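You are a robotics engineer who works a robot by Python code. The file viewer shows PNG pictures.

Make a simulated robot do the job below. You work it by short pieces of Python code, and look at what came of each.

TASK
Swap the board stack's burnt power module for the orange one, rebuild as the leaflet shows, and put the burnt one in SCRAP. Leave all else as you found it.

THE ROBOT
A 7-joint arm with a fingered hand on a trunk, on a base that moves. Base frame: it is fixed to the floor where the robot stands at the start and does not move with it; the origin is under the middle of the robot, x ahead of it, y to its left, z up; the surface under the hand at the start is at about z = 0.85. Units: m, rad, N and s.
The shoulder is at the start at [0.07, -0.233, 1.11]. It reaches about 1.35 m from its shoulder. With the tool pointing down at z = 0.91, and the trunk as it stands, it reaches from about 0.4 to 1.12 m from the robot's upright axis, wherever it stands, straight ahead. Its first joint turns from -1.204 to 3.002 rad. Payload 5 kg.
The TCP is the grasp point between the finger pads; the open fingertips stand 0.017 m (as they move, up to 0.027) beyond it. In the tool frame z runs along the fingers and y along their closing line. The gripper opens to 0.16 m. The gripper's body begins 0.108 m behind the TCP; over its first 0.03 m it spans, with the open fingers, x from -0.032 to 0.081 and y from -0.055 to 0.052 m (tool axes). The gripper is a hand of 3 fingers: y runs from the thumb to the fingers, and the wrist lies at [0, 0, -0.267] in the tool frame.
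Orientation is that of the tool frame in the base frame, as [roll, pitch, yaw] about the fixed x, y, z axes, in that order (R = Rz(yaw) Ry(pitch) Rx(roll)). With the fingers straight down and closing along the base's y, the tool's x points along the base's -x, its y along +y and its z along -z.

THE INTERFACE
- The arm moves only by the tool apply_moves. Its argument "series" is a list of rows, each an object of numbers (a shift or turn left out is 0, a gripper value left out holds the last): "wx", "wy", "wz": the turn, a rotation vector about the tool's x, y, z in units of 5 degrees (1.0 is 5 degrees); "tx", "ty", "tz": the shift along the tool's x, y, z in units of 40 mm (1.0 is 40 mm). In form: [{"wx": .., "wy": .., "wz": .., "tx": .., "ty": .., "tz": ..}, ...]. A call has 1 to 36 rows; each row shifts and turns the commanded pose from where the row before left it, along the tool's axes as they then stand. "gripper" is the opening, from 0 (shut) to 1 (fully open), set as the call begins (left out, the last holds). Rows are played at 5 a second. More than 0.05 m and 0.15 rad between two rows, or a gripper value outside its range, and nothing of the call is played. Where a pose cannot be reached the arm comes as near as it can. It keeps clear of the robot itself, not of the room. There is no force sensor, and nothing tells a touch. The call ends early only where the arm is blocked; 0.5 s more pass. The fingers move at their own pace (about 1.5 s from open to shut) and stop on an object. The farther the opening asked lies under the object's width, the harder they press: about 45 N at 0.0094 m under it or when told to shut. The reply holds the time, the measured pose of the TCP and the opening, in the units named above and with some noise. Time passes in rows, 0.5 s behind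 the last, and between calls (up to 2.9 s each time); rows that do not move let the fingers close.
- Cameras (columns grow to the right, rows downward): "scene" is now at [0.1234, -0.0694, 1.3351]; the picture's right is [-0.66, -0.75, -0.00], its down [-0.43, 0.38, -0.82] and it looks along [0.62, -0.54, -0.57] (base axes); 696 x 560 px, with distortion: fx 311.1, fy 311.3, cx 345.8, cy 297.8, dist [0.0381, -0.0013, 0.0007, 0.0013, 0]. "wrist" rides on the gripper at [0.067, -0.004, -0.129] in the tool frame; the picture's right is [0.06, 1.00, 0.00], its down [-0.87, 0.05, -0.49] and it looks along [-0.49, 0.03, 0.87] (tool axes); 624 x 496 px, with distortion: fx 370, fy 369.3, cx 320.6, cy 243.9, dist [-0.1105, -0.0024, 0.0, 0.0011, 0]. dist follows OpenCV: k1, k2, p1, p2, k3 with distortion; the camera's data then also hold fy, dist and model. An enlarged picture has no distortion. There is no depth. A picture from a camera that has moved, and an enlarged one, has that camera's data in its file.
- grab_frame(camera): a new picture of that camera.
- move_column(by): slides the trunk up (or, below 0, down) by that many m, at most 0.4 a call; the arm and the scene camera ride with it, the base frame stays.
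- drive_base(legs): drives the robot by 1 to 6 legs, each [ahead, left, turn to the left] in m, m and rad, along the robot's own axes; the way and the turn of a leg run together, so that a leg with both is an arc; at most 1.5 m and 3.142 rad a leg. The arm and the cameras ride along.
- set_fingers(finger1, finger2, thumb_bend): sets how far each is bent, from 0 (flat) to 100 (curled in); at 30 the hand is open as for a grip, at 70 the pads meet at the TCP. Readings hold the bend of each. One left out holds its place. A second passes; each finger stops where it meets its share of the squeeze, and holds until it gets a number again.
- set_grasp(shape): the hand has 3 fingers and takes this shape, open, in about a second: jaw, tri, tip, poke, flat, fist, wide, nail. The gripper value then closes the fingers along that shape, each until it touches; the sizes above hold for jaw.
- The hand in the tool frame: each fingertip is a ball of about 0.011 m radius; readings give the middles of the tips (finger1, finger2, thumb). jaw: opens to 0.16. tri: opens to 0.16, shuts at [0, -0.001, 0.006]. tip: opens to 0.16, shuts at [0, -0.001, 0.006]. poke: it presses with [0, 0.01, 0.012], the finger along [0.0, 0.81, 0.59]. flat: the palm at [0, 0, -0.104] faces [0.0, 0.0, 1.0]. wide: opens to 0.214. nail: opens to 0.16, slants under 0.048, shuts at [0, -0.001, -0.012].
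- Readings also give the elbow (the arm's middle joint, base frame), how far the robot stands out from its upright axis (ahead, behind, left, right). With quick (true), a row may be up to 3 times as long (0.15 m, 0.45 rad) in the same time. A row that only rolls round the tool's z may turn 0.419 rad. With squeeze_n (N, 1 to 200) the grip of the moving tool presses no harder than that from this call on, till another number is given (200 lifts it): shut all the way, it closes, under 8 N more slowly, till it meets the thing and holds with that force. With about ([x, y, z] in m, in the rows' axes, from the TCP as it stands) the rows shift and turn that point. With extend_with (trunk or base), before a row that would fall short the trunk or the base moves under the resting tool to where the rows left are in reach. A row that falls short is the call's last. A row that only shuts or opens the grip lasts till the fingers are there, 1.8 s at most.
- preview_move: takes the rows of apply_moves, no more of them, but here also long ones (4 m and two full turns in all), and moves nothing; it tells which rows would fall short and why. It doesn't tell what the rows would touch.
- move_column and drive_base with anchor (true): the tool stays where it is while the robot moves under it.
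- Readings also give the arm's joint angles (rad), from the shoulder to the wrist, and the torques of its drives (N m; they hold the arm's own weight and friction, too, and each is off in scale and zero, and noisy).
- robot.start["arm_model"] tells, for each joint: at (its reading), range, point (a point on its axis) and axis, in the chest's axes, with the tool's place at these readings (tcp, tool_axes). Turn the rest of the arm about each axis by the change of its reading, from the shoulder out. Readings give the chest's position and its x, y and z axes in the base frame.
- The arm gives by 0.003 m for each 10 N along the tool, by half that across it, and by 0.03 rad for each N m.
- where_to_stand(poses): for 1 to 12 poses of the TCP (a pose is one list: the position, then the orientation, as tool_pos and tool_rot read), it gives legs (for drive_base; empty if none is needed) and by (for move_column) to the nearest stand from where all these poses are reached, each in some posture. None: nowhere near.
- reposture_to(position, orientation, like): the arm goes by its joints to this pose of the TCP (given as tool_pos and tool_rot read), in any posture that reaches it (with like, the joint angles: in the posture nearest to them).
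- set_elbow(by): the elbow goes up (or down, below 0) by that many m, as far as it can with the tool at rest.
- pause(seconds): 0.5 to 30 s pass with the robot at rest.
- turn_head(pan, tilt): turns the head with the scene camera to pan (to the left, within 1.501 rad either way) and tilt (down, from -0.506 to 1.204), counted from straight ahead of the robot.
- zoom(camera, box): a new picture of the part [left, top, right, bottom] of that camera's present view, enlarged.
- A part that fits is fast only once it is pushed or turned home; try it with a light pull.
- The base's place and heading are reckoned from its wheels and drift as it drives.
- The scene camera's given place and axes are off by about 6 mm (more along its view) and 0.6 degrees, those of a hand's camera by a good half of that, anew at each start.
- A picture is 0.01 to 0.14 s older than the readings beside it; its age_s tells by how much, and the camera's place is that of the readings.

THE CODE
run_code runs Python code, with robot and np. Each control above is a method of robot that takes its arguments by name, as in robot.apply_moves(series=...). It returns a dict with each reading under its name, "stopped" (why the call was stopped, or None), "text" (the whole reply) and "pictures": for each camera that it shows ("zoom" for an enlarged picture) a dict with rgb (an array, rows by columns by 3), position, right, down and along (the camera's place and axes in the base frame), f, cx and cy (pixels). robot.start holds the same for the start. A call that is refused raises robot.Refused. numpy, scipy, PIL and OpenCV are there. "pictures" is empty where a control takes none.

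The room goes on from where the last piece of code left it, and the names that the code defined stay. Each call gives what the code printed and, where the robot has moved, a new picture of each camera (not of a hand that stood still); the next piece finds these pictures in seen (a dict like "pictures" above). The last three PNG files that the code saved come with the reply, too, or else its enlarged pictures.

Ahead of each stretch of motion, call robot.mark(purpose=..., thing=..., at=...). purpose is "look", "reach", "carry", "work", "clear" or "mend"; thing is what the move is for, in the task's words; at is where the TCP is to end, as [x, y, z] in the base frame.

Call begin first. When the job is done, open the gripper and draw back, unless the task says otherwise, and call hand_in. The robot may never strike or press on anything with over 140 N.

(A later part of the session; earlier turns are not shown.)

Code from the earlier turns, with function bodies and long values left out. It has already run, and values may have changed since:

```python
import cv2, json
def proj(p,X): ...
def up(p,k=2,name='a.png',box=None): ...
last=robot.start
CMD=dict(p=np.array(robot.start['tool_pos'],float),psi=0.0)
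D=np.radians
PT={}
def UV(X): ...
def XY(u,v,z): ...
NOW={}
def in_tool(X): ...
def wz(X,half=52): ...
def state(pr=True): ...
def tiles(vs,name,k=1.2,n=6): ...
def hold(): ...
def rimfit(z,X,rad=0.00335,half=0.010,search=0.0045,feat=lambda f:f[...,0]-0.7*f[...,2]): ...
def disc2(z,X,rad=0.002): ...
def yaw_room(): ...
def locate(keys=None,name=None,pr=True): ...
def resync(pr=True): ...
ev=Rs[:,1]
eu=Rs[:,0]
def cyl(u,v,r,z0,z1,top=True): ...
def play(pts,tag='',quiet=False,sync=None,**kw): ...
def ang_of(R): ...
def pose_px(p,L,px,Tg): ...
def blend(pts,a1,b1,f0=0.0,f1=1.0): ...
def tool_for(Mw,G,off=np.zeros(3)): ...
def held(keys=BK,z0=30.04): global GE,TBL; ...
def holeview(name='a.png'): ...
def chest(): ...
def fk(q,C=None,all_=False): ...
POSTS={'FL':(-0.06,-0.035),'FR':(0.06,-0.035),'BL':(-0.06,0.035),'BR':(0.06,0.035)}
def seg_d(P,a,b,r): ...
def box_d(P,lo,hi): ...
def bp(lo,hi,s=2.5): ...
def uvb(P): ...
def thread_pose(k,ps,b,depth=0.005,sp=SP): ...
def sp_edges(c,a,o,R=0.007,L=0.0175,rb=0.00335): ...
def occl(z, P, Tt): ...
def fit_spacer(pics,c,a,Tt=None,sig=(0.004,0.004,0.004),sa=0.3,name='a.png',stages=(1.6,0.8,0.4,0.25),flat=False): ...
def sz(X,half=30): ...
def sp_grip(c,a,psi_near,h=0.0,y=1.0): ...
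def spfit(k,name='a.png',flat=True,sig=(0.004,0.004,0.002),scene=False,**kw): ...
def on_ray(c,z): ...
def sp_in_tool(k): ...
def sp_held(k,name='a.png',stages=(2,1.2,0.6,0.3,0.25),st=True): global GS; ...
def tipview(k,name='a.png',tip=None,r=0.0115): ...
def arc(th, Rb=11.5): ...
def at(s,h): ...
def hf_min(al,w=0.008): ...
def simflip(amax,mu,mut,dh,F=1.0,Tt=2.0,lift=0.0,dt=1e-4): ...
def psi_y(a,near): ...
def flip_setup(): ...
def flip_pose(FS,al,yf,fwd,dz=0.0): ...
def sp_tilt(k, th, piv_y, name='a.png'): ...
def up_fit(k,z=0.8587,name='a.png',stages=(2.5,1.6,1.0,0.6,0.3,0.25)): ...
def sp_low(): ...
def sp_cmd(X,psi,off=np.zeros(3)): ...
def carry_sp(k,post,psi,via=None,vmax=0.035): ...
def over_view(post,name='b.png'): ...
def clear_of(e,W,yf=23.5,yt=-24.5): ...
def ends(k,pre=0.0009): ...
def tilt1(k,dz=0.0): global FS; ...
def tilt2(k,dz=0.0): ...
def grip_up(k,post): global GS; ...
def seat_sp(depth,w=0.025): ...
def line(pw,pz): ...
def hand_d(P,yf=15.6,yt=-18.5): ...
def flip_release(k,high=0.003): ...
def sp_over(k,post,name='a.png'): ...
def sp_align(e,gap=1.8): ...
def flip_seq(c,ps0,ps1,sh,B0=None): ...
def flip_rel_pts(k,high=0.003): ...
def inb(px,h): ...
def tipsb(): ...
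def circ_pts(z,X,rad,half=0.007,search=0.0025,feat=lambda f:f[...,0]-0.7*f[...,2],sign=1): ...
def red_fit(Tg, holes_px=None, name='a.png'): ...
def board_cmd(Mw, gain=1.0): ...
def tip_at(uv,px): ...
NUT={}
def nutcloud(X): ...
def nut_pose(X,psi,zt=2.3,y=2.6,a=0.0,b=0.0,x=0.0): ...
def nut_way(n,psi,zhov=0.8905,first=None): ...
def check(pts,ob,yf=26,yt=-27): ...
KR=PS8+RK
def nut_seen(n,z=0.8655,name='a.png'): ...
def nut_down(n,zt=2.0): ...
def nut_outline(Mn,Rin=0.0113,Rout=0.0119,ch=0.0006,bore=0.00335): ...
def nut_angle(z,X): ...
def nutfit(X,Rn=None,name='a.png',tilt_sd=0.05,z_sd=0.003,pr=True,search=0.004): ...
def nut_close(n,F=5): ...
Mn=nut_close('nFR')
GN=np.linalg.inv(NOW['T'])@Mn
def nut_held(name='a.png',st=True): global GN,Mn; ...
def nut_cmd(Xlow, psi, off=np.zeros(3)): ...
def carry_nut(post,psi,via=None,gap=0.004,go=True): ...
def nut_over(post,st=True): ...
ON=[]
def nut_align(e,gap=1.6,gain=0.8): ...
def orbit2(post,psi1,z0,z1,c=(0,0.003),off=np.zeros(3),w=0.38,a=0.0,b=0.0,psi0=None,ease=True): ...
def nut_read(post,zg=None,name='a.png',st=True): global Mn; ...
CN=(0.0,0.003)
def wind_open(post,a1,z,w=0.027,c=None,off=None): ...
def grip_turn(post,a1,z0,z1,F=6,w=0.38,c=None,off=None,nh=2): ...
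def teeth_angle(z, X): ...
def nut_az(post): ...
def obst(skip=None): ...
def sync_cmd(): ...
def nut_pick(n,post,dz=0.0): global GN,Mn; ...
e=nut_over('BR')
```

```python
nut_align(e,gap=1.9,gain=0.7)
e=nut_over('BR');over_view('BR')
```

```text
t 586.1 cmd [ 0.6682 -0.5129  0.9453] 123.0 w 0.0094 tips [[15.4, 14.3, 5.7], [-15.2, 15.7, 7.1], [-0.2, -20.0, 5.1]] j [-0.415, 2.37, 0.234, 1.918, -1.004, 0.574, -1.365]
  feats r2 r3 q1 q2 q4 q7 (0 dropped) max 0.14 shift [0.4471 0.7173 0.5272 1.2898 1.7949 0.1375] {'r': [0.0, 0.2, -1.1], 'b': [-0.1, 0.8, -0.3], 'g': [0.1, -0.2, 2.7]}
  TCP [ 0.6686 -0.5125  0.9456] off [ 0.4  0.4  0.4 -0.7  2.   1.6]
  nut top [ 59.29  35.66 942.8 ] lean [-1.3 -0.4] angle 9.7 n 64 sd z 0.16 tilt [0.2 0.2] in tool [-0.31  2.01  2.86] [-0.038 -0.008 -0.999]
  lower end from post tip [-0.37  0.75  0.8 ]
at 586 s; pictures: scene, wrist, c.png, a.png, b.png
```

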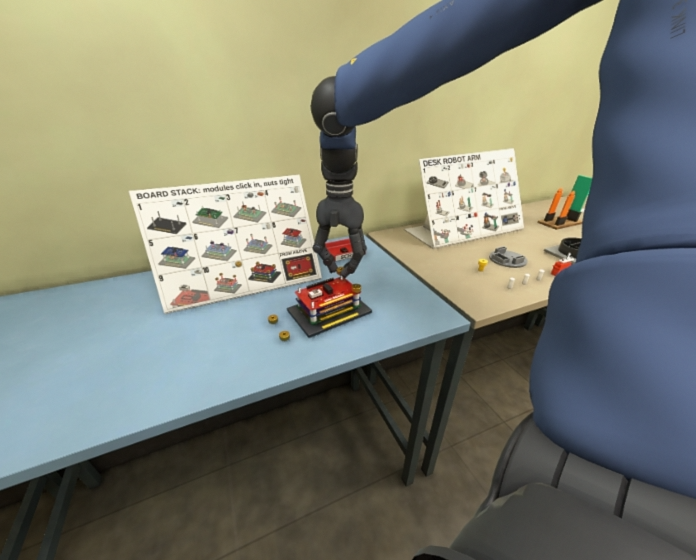

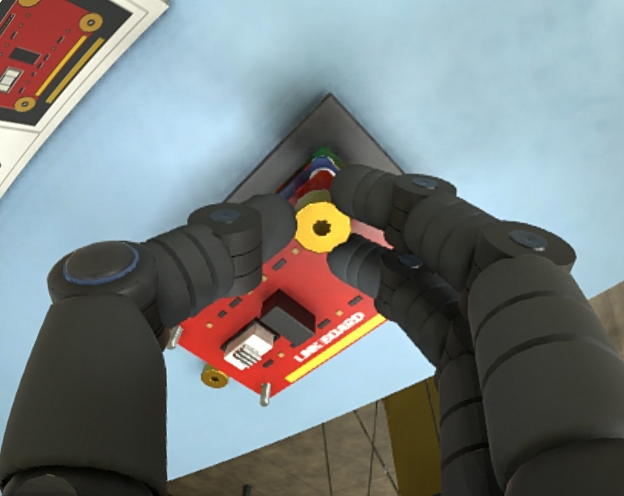

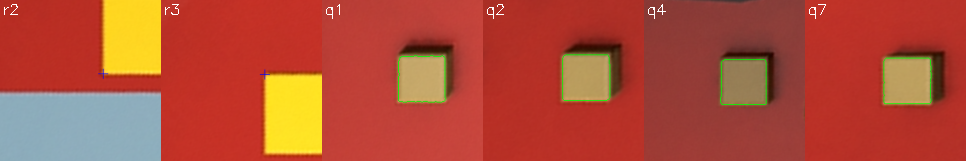

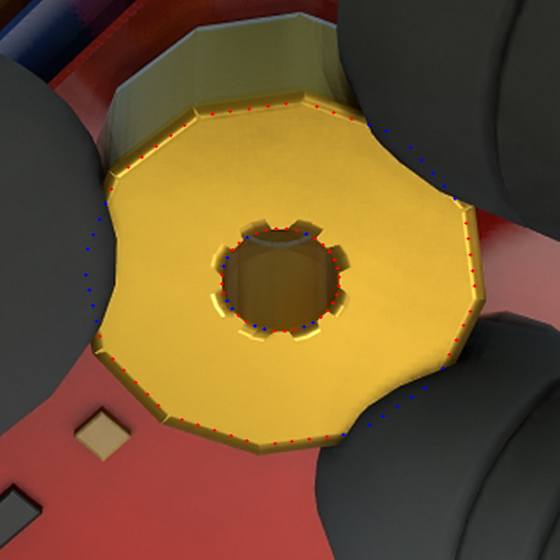

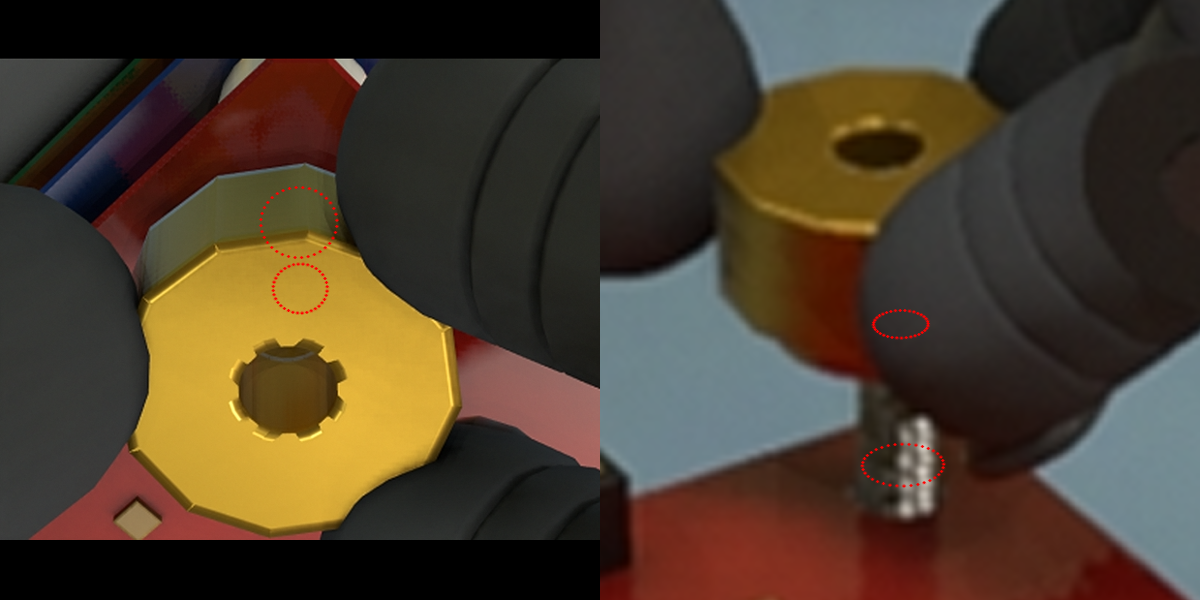

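```python
def nut_lower(e,extra=0.7):
    p0=CMD['p'].copy();q=p0-(eu*e[0]+ev*e[1])*0.9/1000;d=(e[2]+11.6+extra)/1000
    play([(q-[0,0,d*f],CMD['psi']) for f in (0.03,0.2,0.6,0.9,1.0)],'nut down',sync=False)
nut_lower(e)
e=nut_over('BR');over_view('BR')
```

```text
t 587.2 cmd [ 0.6675 -0.5131  0.9322] 123.0 w 0.0095 tips [[15.4, 14.3, 5.7], [-15.2, 15.7, 7.1], [-0.4, -19.2, 4.5]] j [-0.431, 2.365, 0.232, 1.922, -0.993, 0.557, -1.358]
  feats r2 r3 q1 q2 q4 q5 q6 q7 (0 dropped) max 0.12 shift [ 1.0256  0.026  -0.664   0.7635  1.9316 -0.4372] {'r': [0.0, 0.2, -1.1], 'b': [-0.1, 0.8, -0.3], 'g': [0.1, -0.2, 2.7]}
  TCP [ 0.6685 -0.5133  0.9338] off [ 1.  -0.2  1.6 -1.5  2.7  1.3]
  nut top [ 60.59  35.5  931.51] lean [-1.2  0.3] angle 9.4 n 62 sd z 0.15 tilt [0.2 0.2] in tool [-0.06  2.46  2.25] [-0.03  -0.015 -0.999]
  lower end from post tip [  0.91   0.43 -10.49]
at 587 s; pictures: scene, wrist, c.png, a.png, b.png
```

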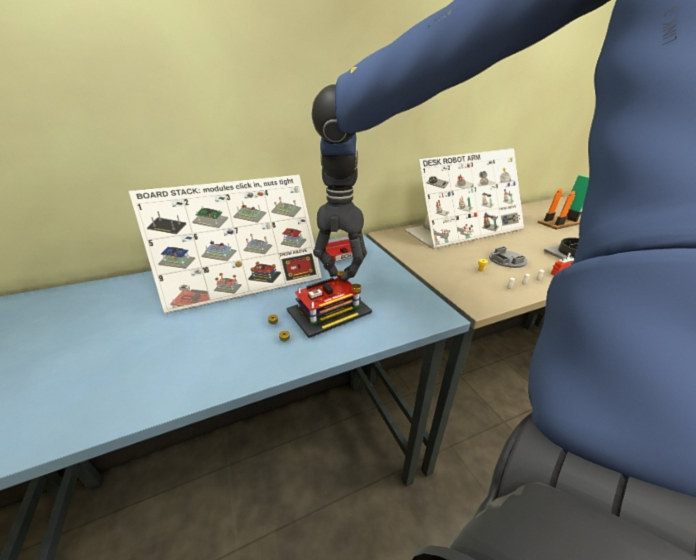

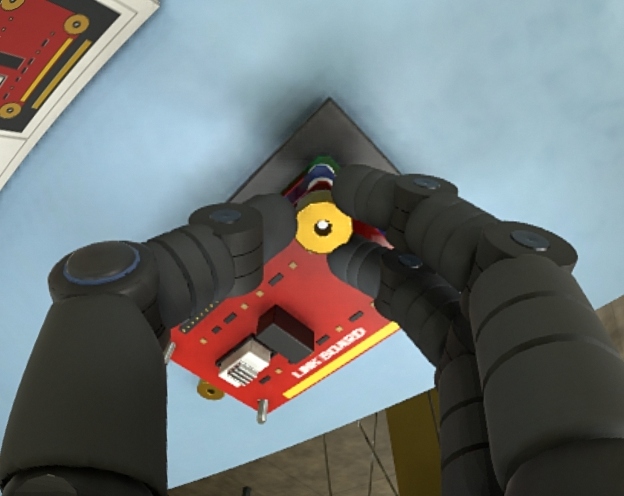

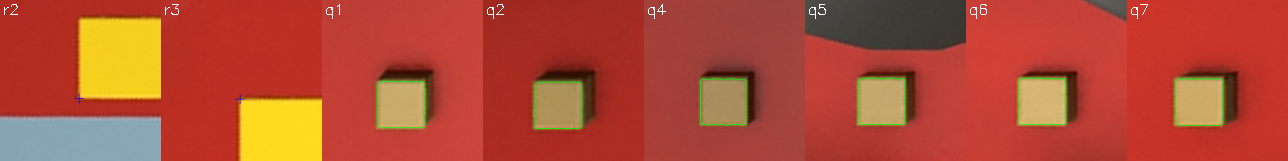

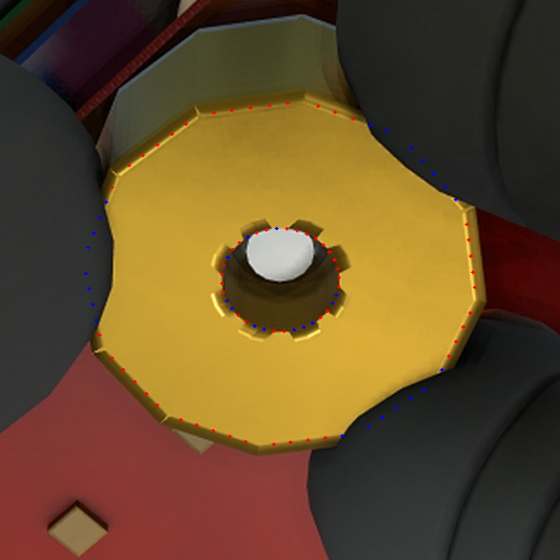

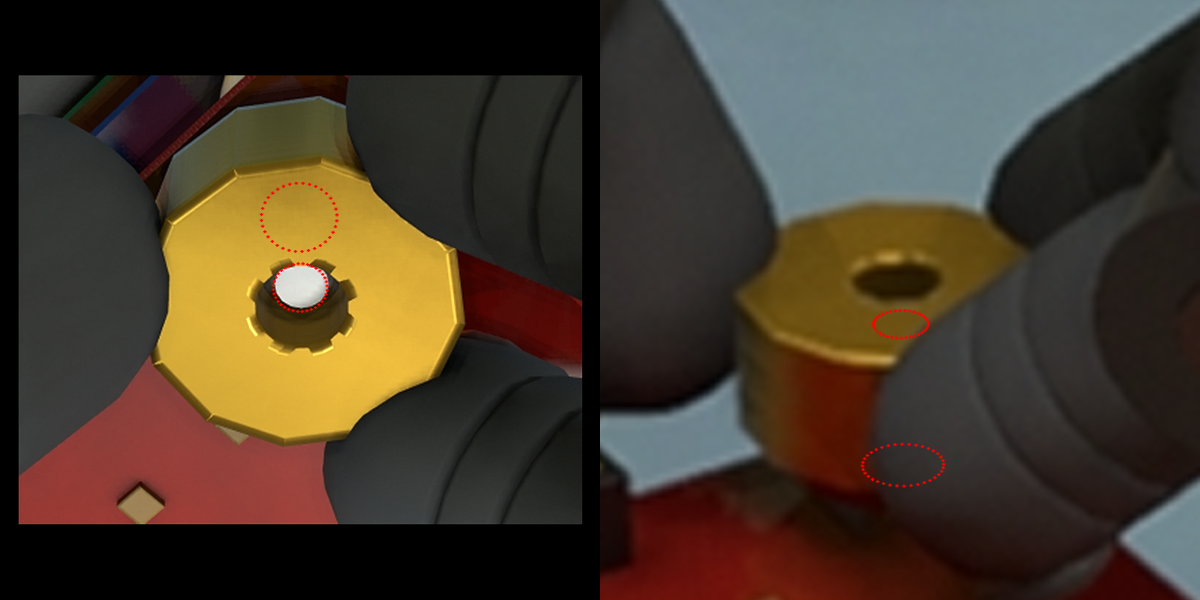

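```python
robot.mark(purpose='work',thing='nut',at=[float(x) for x in XY(*POSTS['BR'],0.9325)])
offq=np.array([0.0008,-0.0002,0])
first=orbit2('BR',D(117),0.9319,0.9319,c=(0,0.0025),off=offq,w=0.13)
pts=first+orbit2('BR',D(66),0.9319,0.9317,c=(0,0.0025),off=offq,psi0=D(117),w=0.3)
play(pts,'BR turn 1',sync=False,squeeze_n=6)
nut_read('BR');a=nut_az('BR')
```

```text
t 588.6 cmd [ 0.6674 -0.5147  0.9317] 66.0 w 0.0102 tips [[15.4, 12.2, 7.5], [-14.9, 15.1, 6.3], [-0.4, -19.2, 4.5]] j [-0.457, 2.299, 0.323, 1.92, -1.1, 0.51, -0.389]
  nut top over post tip mm 2.82 -> turns 2.27 sideways 0.00 bore r 3.51 tip seen True
  nut top [ 59.97  34.98 929.75] lean [0.2 0.1] angle 12.6 n 71 sd z 0.13 tilt [0.1 0.2] in tool [-0.9   2.23  3.01] [ 0.003  0.002 -1.   ]
  TCP z 932.8 off [ 0.2 -0.9  1.1] torques [30.91 23.6  11.6  -6.13 -0.55 -0.11  0.16]
  azimuth mod 90: 12.6 (marks agree to 0.9)
at 589 s; pictures: scene, wrist, a.png
```

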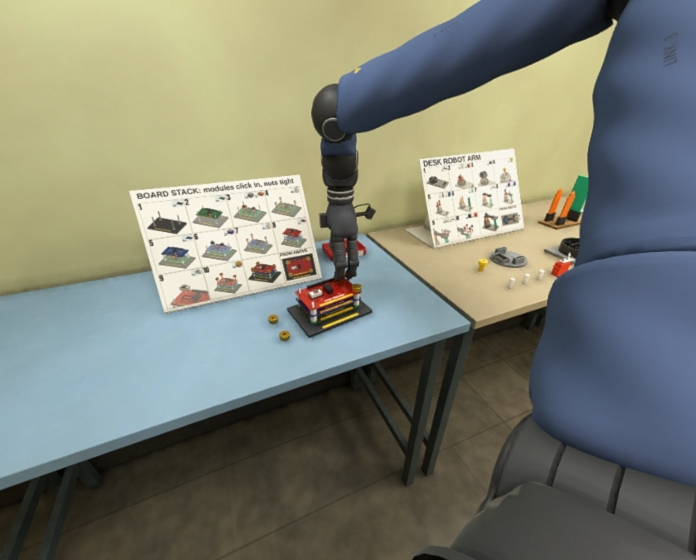

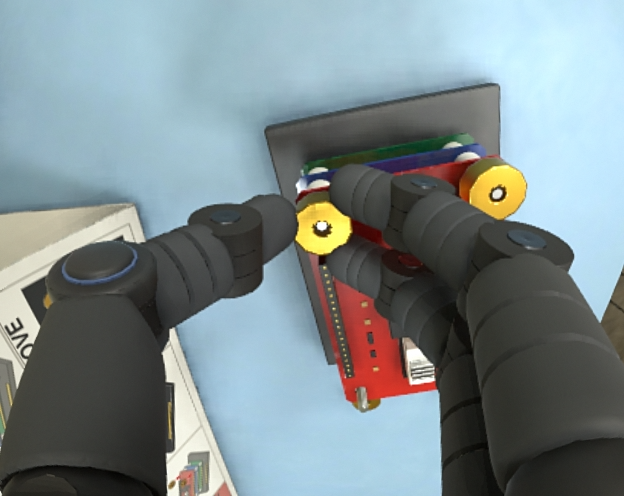

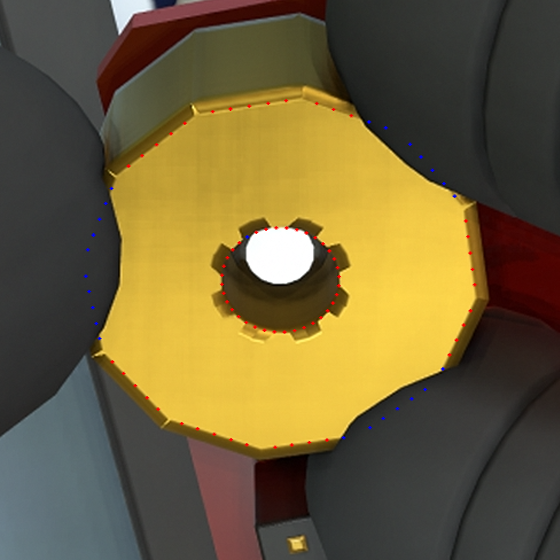

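```python
def rise_off(post,z=0.951,w=0.020):
    p0=CMD['p'].copy();q=orbit2(post,CMD['psi'],z,z,c=(0,0),off=offq)[0][0]
    pts=[(p0+(q-p0)*np.array([fx,fx,f]),CMD['psi'],0.0,0.0) for fx,f in ((0,0.02),(0,0.2),(0.3,0.7),(1,1))]
    play(hold()+pts,post+' rise',sync=False,gripper=w/0.16,squeeze_n=30,quiet=True)
def top_stroke(post,a0,a1,h0,pre=0.0065,w=0.38,shut=False,h1=None):
    # h0: the nut's top over the post's tip (mm) as the stroke begins
    sync_cmd()
    h1=max(0.45,h0-(a0-a1)/360) if h1 is None else h1;zc0=0.927+h0/1000+0.0168;zc1=0.927+h1/1000+0.0168;zu=zc0+0.0035;c=(0,0);pts=[]
    if CMD['p'][2]<zu-0.002: pts+=orbit2(post,CMD['psi'],zc0,zc0,c=c,off=offq)+orbit2(post,CMD['psi'],zu,zu,c=c,off=offq)
    else: zu=CMD['p'][2];pts+=orbit2(post,CMD['psi']+D(3),zu,zu,c=c,off=offq)
    pts+=orbit2(post,D(a0),zu,zu,c=c,off=offq,w=0.415,psi0=pts[-1][1])
    p2=[orbit2(post,D(a0),z,z,c=c,off=offq,psi0=D(a0))[0] for z in (zc0-pre*0.3,zc0-pre)]+orbit2(post,D(a1),zc0-pre,zc1-pre,c=c,off=offq,w=w,psi0=D(a0))
    kw=dict(gripper=0.0,squeeze_n=30) if shut else {}
    if len(pts)+len(p2)<=36: play(pts+p2,post+' top stroke',sync=False,**kw)
    else: play(pts,post+' wind',sync=False,quiet=True,**kw);play(p2,post+' top stroke',sync=False)
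rise_off('BR')
top_stroke('BR',210,-118,3.2,shut=True)
state();locate([k for k in KR if 'n'+k[1:] not in ON and k!='pBR']);print('post in tool',in_tool(PT['pBR']).round(1),last['joint torques'],yaw_room())
up(wz(PT['pBR'],52),1.2,'a.png');up(sz(PT['pBR'],30),1.2,'b.png')
```

```text
sync [ 0.2 -0.3  0.7] [-0.02  0.    0.  ]
t 597.0 cmd [ 0.6652 -0.5137  0.9396] -118.0 w 0.0 tips [[15.3, 4.0, 3.9], [-15.4, 4.7, 4.0], [-0.4, -3.6, 2.7]] j [-0.508, 2.208, 0.482, 1.908, -1.257, 0.466, 2.78]
  TCP [ 0.666  -0.5137  0.9456] off [ 0.9  0.   6.   2.2 -4.7  3.4]
  feats r1 r2 r3 r4 q0 q1 q2 q3 q4 q5 q6 (0 dropped) max 0.16 shift [-0.5211  0.2057 -0.6207 -0.6454  1.3473  0.5647] {'r': [0.0, 0.2, -1.1], 'b': [-0.1, 0.8, -0.3], 'g': [0.1, -0.2, 2.7]}
  TCP [ 0.6655 -0.5135  0.945 ] off [ 0.3  0.2  5.4  1.5 -3.3  4. ]
post in tool [-0.2  0.6 18. ] [20.26, 21.12, 7.45, 0.23, -0.77, 1.06, 0.1] (np.float64(-128.02676141478943), np.float64(221.99315563063047))
at 597 s; pictures: scene, wrist, a.png, b.png
```

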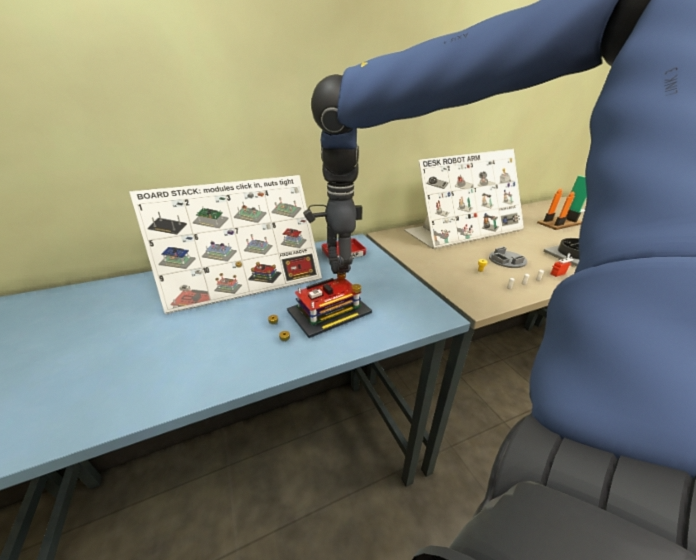

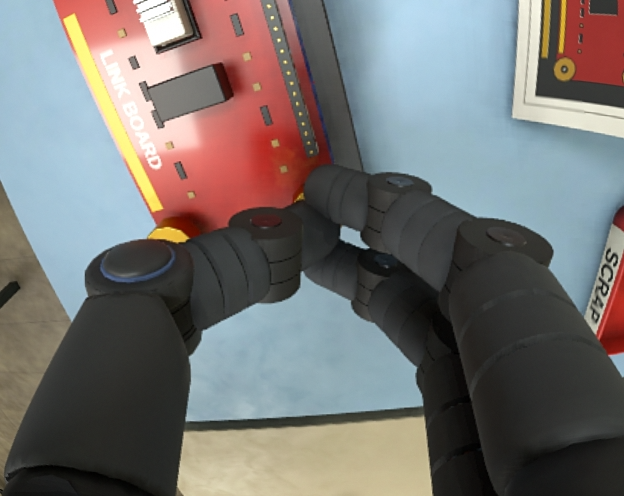

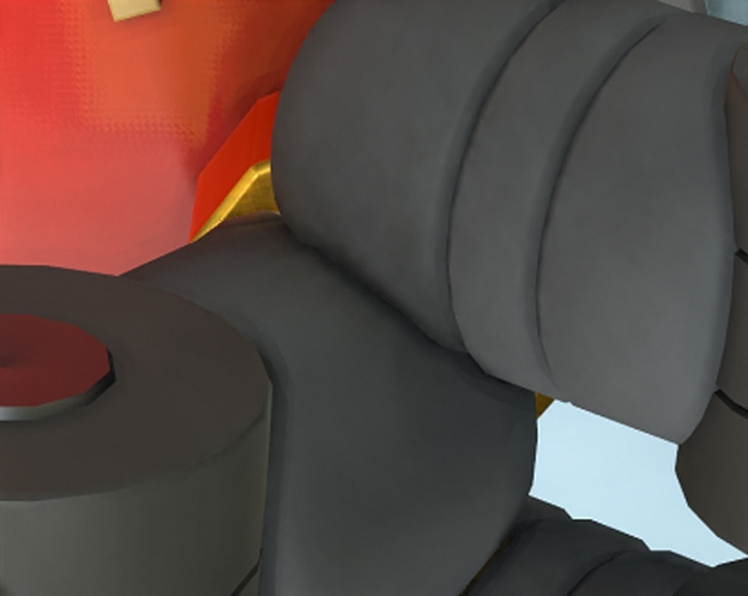

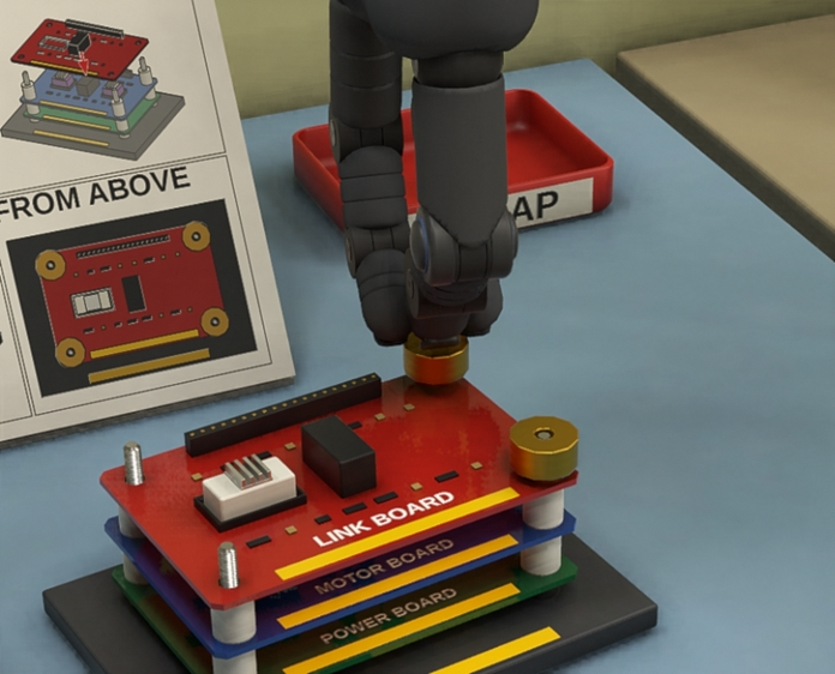

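```python
def side_view(post,hs=(0.47,2.3,3.2),name='a.png'):
    X=XY(*POSTS[post],0.921);z=sz(X,58);m=proj(z,X)[0];k_=400/(0.024*z['f']/np.linalg.norm(X-z['position']))
    im=cv2.warpAffine(z['rgb'],np.array([[k_,0,400-k_*m[0]],[0,k_,400-k_*m[1]]]),(800,800),flags=cv2.INTER_CUBIC)
    su,sv=np.sign(POSTS[post]);B=[(su*70,sv*v,913.2) for v in np.arange(15,42,1.5)]+[(su*u,sv*45,913.2) for u in np.arange(40,67,1.5)]
    def dots(P,col):
        for q in (proj(z,uvb(np.array(P)))-m)*k_+400: cv2.circle(im,(int(q[0]*16),int(q[1]*16)),18,col,-1,cv2.LINE_AA,4)
    dots(B,(255,255,255))
    for h,col in zip(hs,((0,255,0),(0,255,255),(255,0,255))): dots(cyl(POSTS[post][0]*1000,POSTS[post][1]*1000,11.7,927+h-0.3,927+h-0.3),col)
    return im
tiles([side_view('BR'),side_view('FR')],'a.png',1.0,2)
```

```text
at 597 s; pictures: a.png
```

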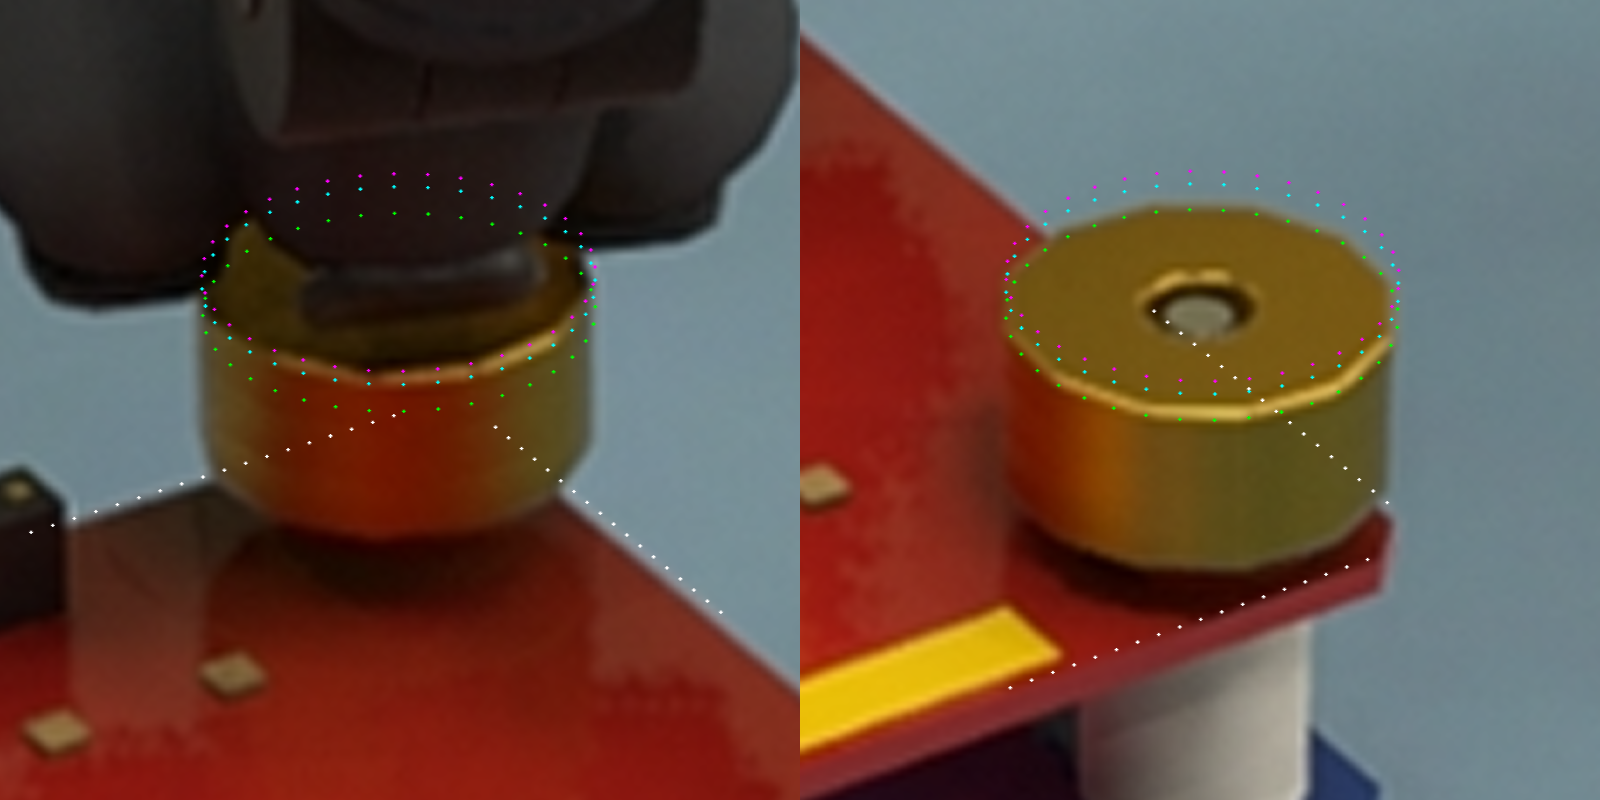

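```python
top_stroke('BR',210,-118,2.4,pre=0.007)
tiles([side_view('BR',hs=(0.47,1.5,2.3))],'b.png',0.8,1)
top_stroke('BR',210,-118,1.5,pre=0.007)
state();print(last['joint torques'])
tiles([side_view('BR',hs=(0.47,1.5,2.3))],'a.png',0.8,1)
```

```text
sync [-0.1  0.2 -0.7] [-0.01 -0.    0.  ]
t 605.0 cmd [ 0.6652 -0.5137  0.9383] -118.0 w 0.0 tips [[15.3, 4.0, 3.9], [-15.4, 4.7, 4.0], [-0.4, -3.6, 2.7]] j [-0.524, 2.197, 0.51, 1.906, -1.285, 0.456, 2.775]
  sync [-0.   0.2 -0.7] [-0. -0.  0.]
t 612.9 cmd [ 0.6652 -0.5137  0.9374] -118.0 w 0.0 tips [[15.3, 4.0, 3.9], [-15.4, 4.7, 4.0], [-0.4, -3.6, 2.7]] j [-0.527, 2.196, 0.508, 1.904, -1.279, 0.456, 2.775]
  TCP [ 0.6661 -0.5138  0.9435] off [ 1.  -0.1  6.2  0.8  0.4  5.2]
[23.79, 22.39, 10.26, -1.12, 0.63, 0.55, 0.06]
at 613 s; pictures: scene, wrist, b.png, a.png
```

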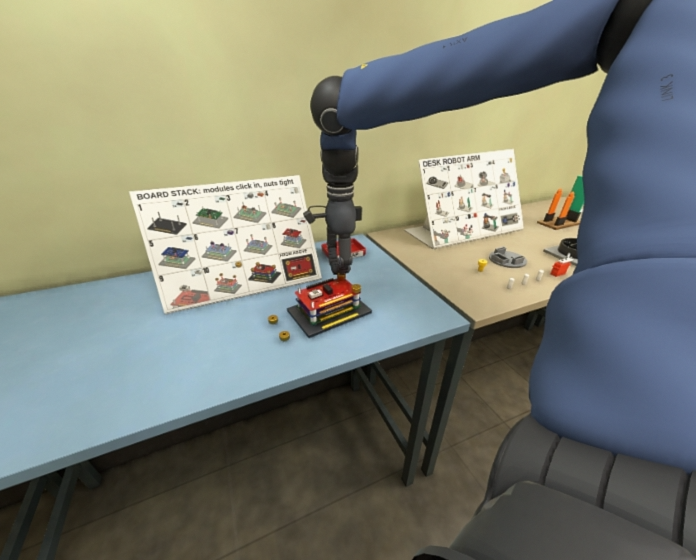

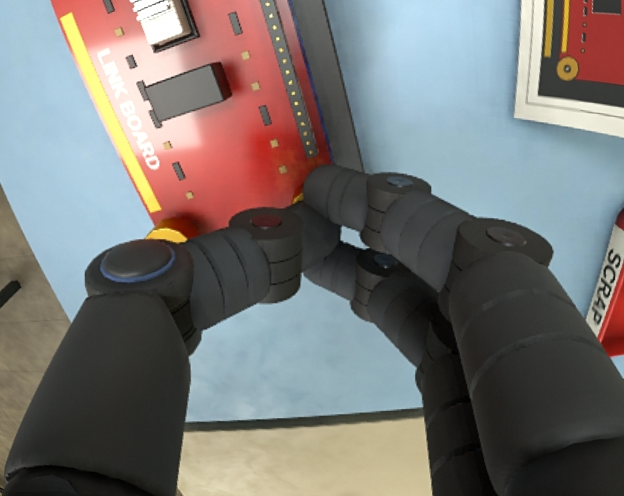

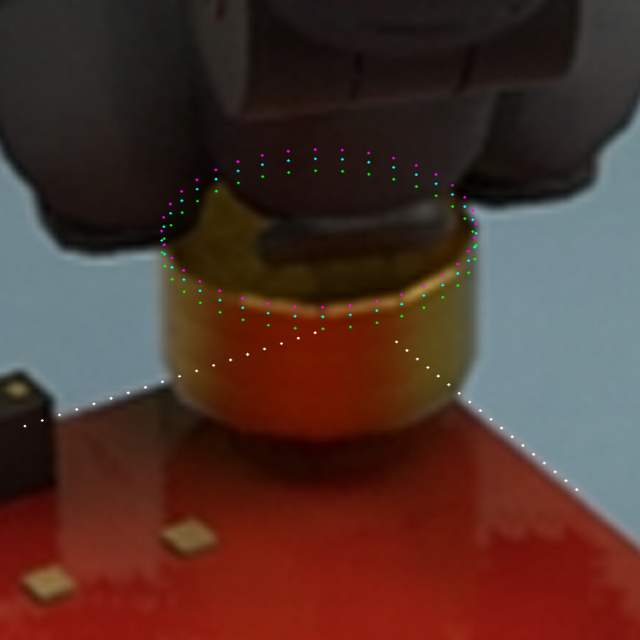

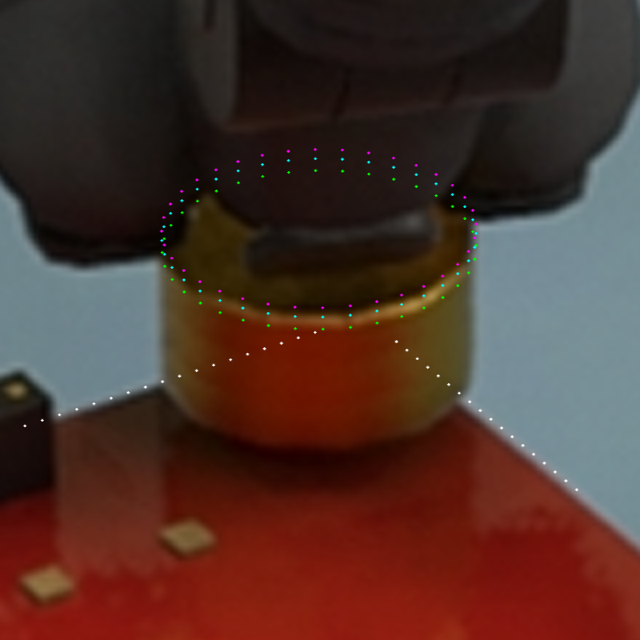

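```python
top_stroke('BR',214,125,0.8,pre=0.007)
def open_over(post,z=0.9475,w=0.024):
    sync_cmd()
    pts=[orbit2(post,CMD['psi'],zz,zz,c=(0,0.001),off=offq)[0] for zz in (z-0.004,z)]
    play(pts,post+' lift',sync=False,quiet=True)
    pts=orbit2(post,CMD['psi'],z,z,c=(0,0.0025),off=offq)*3
    play(pts,post+' open',sync=False,gripper=w/0.16,squeeze_n=30)
open_over('BR')
nut_read('BR');a=nut_az('BR')
```

```text
sync [-0.1 -0.  -0.5] [ 0.01 -0.01 -0.01]
t 618.6 cmd [ 0.6652 -0.5137  0.9374] 125.0 w 0.0 tips [[15.3, 4.0, 3.9], [-15.4, 4.7, 4.0], [-0.4, -3.6, 2.7]] j [-0.438, 2.313, 0.305, 1.923, -1.087, 0.525, -1.419]
  sync [ 0.2 -0.3  0.2] [-0.04 -0.   -0.02]
t 621.8 cmd [ 0.6672 -0.5123  0.9475] 125.0 w 0.023 tips [[14.8, 22.0, 6.1], [-14.7, 21.0, 6.5], [-0.1, -23.7, 5.1]] j [-0.433, 2.321, 0.307, 1.922, -1.087, 0.531, -1.412]
  nut top over post tip mm 0.66 -> turns 0.11 sideways 0.00 bore r 3.40 tip seen True
  nut top [ 60.32  35.3  927.98] lean [-0.3  0.1] angle -9.1 n 89 sd z 0.12 tilt [0.2 0.2] in tool [ 0.23  2.55 19.29] [-0.003 -0.005 -1.   ]
  TCP z 947.3 off [ 0.9 -0.4 -0.2] torques [32.09 24.99 12.92 -6.87  0.29 -0.19  0.  ]
  azimuth mod 90: 50.9 (marks agree to 0.9)
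at 622 s; pictures: scene, wrist, a.png
```

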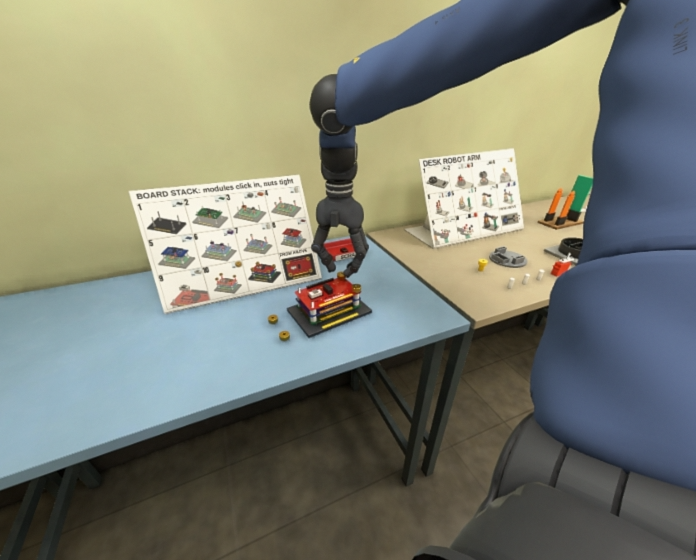

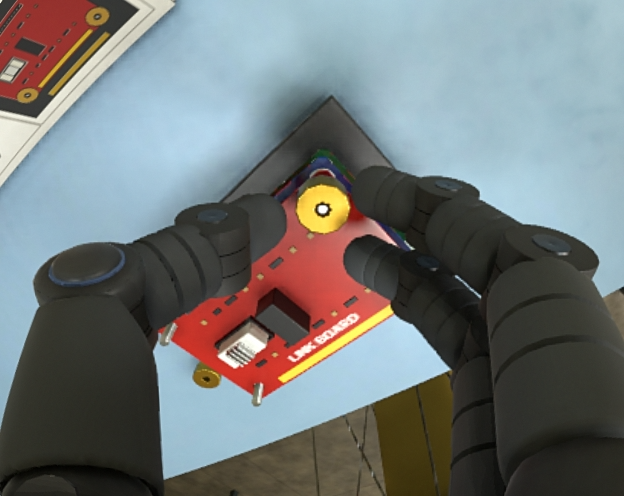

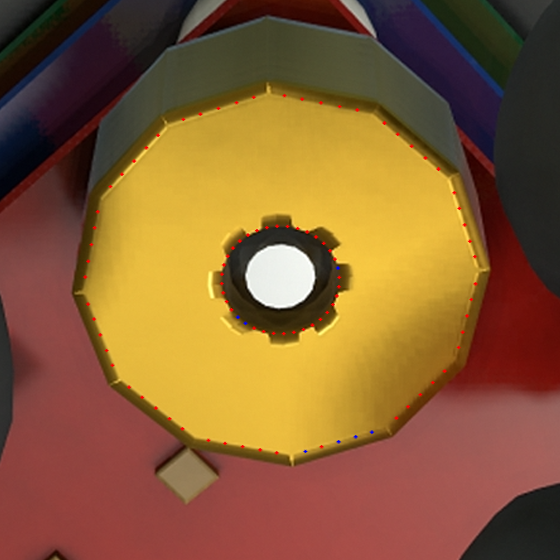

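```python
def go_deep(post,z=0.9312,psi=None):
    psi=CMD['psi'] if psi is None else D(psi);z0=CMD['p'][2];ps0=CMD['psi']
    pts=[orbit2(post,ps0+(psi-ps0)*min(1,2*f),z0+(z-z0)*f,z0+(z-z0)*f,c=CN,off=offq,psi0=ps0+(psi-ps0)*min(1,2*f))[0] for f in (0.25,0.65,0.92,1)]
    play(pts,post+' deep',sync=False,quiet=True);state(False);locate([k for k in KR if 'n'+k[1:] not in ON and k!='p'+post],pr=False);print('  TCP z %.1f'%(NOW['p'][2]*1000),'post in tool',in_tool(PT['p'+post]).round(1))
go_deep('BR',0.9312,123)
grip_turn('BR',68,0.9306,0.9302,F=11,nh=3,w=0.14)
nut_read('BR');a=nut_az('BR')
```

```text
TCP z 930.5 post in tool [-0.6  3.   3.5]
t 625.7 cmd [ 0.6679 -0.5148  0.9302] 68.0 w 0.004 tips [[15.3, 12.1, 5.0], [-14.5, 4.3, 4.1], [0.7, -10.1, 2.9]] j [-0.49, 2.244, 0.407, 1.916, -1.173, 0.469, -0.442]
  nut top over post tip mm 0.52 -> turns -0.03 sideways 0.01 bore r 3.37 tip seen True
  nut top [ 60.32  35.03 926.97] lean [ 0.  -0.1] angle -13.2 n 39 sd z 0.21 tilt [0.2 0.2] in tool [0.75 5.19 6.34] [-0.003 -0.009 -1.   ]
  TCP z 933.4 off [ 3.  -0.6  3.2] torques [24.17 22.82  7.59 -0.59 -2.03  1.21  0.16]
  azimuth mod 90: 16.8 (marks agree to 0.5)
at 626 s; pictures: scene, wrist, a.png
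```

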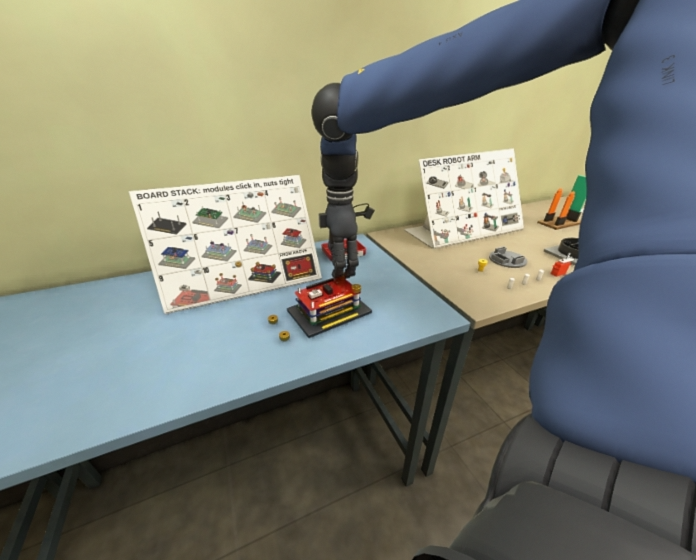

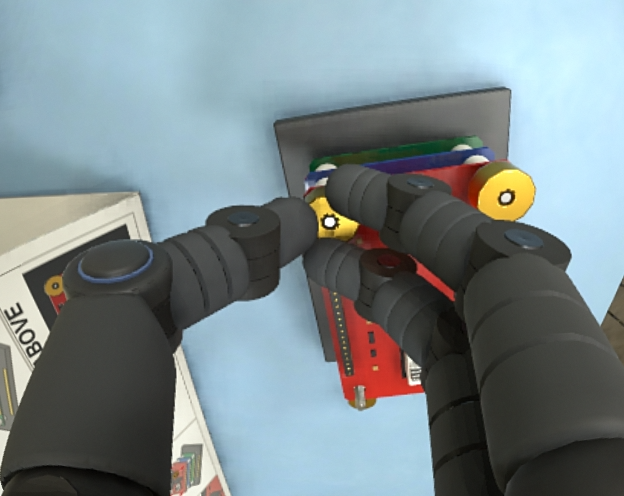

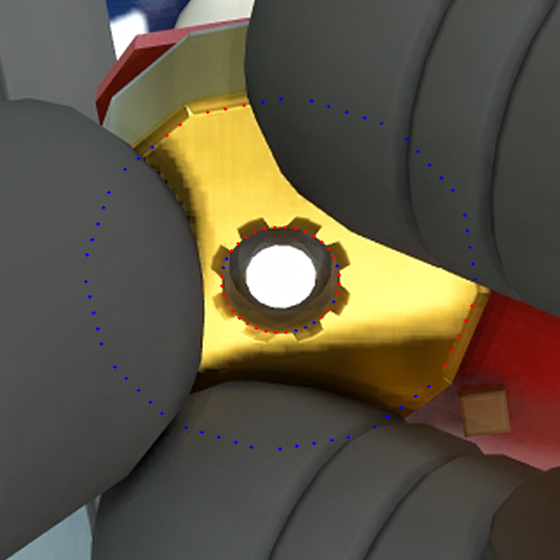

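```python
sync_cmd()
pts=hold()+orbit2('BR',D(70),0.9312,0.9312,c=CN,off=offq)+orbit2('BR',D(120),0.9312,0.9312,c=CN,off=offq,w=0.3,psi0=D(70))
play(pts,'BR regrip',sync=False,gripper=0.023/0.16,squeeze_n=30)
sync_cmd();nut_read('BR',name='b.png');a=nut_az('BR')
grip_turn('BR',88,0.9302,0.9300,F=8,nh=3,w=0.14)
nut_read('BR');a=nut_az('BR')
```

```text
sync [ 0.3  0.6 -0.7] [-0.02  0.    0.  ]
t 628.2 cmd [ 0.6678 -0.5122  0.9312] 120.0 w 0.0232 tips [[14.1, 21.7, 6.2], [-15.2, 22.5, 5.7], [-0.4, -22.8, 4.2]] j [-0.464, 2.302, 0.326, 1.918, -1.098, 0.51, -1.33]
  sync [ 0.2 -0.8  0.2] [-0.    0.02  0.02]
  nut top over post tip mm -0.56 -> turns -1.11 sideways -1.01 bore r 3.39 tip seen True
  nut top [ 61.38  34.95 928.14] lean [-0.9  0.5] angle 3.3 n 89 sd z 0.11 tilt [0.2 0.2] in tool [-0.94  4.05  2.52] [-0.011 -0.01  -1.   ]
  TCP z 930.6 off [ 1.8 -1.  -0.7] torques [31.43 24.52 12.58 -5.54  0.11  0.06  0.11]
  azimuth mod 90: 3.3 (marks agree to 1.4)
t 630.3 cmd [ 0.6682 -0.5138  0.93  ] 88.0 w 0.0051 tips [[14.7, 11.7, 6.1], [-15.3, 7.8, 4.9], [0.6, -12.8, 3.7]] j [-0.482, 2.271, 0.372, 1.918, -1.141, 0.487, -0.782]
  nut top over post tip mm -1.61 -> turns -2.16 sideways -0.60 bore r 3.39 tip seen True
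  nut top [ 61.46  34.75 928.03] lean [-0.1  0.1] angle -1.8 n 46 sd z 0.21 tilt [0.2 0.2] in tool [0.71 4.89 2.22] [ 0.002 -0.001 -1.   ]
  TCP z 930.3 off [ 2.2 -0.9  0.3] torques [31.98 25.01 11.06 -5.59 -0.94  0.21  0.02]
  azimuth mod 90: 88.2 (marks agree to 1.5)
at 630 s; pictures: scene, wrist, b.png, a.png
```

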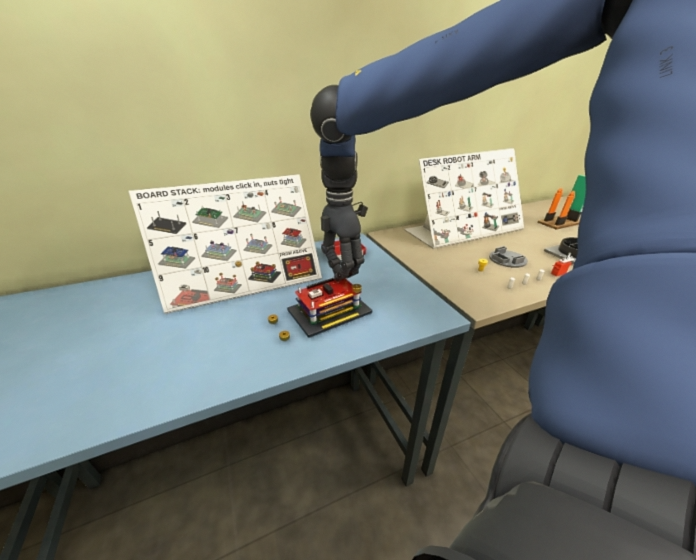

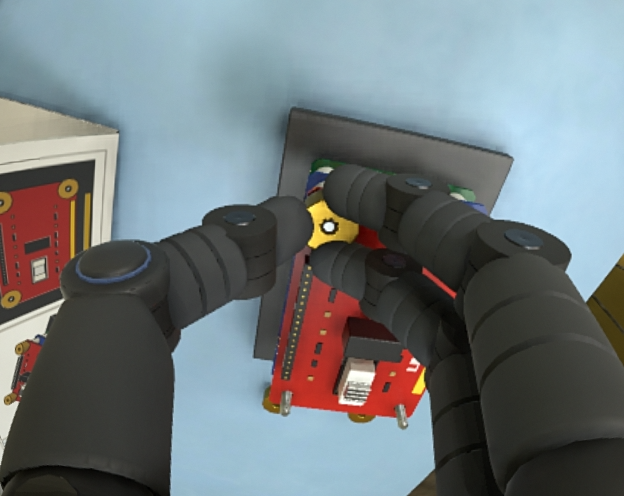

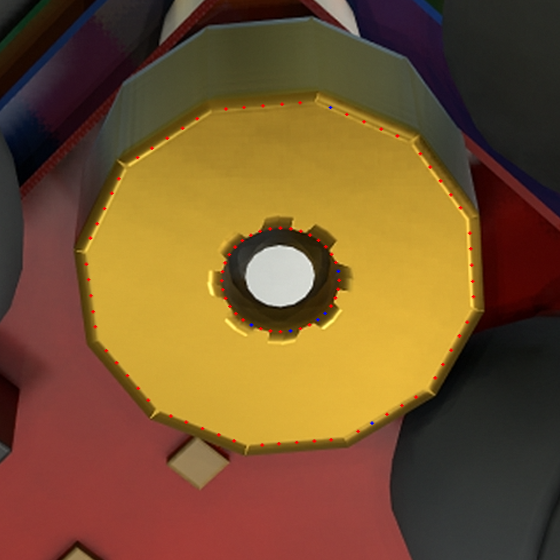

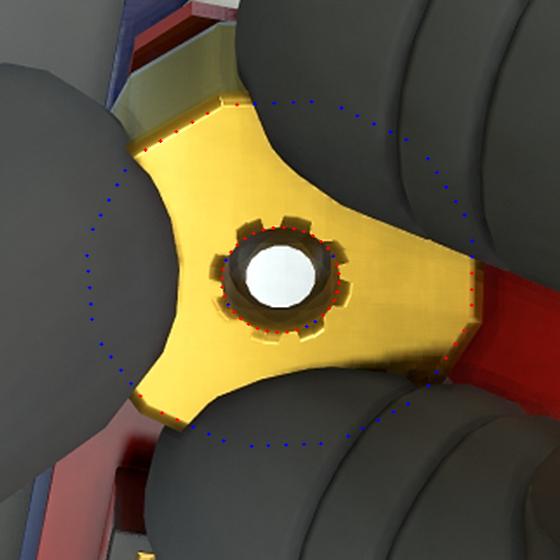

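```python
def nut_state(k):
    X=PT[k];z=wz(X);Pp,(s,ok),_=disc2(z,X);Pn,r_,vis=rimfit(z,X,feat=lambda f:f[...,0])
    if not ok: Pp=X
    o=z['position'];h=(Pp-o)[:2];L=np.linalg.norm(h);h/=L;d=(Pn-Pp)[:2]
    al=d@h;rise=(o[2]-X[2])*al/(L+al)
    print('  nut top over post tip mm %.2f'%(rise*1000),'sideways %.2f'%((d[0]*h[1]-d[1]*h[0])*1000),'bore r %.2f'%r_,'tip seen',ok,'at',UV(Pp).round(2))
    return rise,None
state();nut_state('pBR');nut_state('pFL');locate(KR,'c.png');nut_state('pBR')
up(sz(XY(0,0,0.9),60),1.6,'a.png')
```

```text
TCP [ 0.6689 -0.5141  0.9297] off [ 0.7 -0.3 -0.3 -3.  -0.4  0.8]
  nut top over post tip mm 0.49 sideways -0.01 bore r 3.38 tip seen True at [ 60.99  33.1  926.99]
  nut top over post tip mm -2.14 sideways -0.34 bore r 3.01 tip seen False at [-60.   -35.   926.99]
  feats pBR r2 r3 q2 q5 q6 q7 (0 dropped) max 0.15 shift [2.031  0.4253 0.49   0.3738 1.2487 5.1363] {'r': [-1.0, 0.3, -2.8], 'b': [-0.1, 0.8, -0.3], 'g': [0.1, -0.2, 2.7]}
  TCP [ 0.6709 -0.5137  0.9302] off [ 2.7  0.2  0.2 -2.6  0.8  6. ]
  nut top over post tip mm 0.50 sideways -0.02 bore r 3.39 tip seen True at [ 60.02  35.01 926.99]
at 630 s; pictures: c.png, a.png
```

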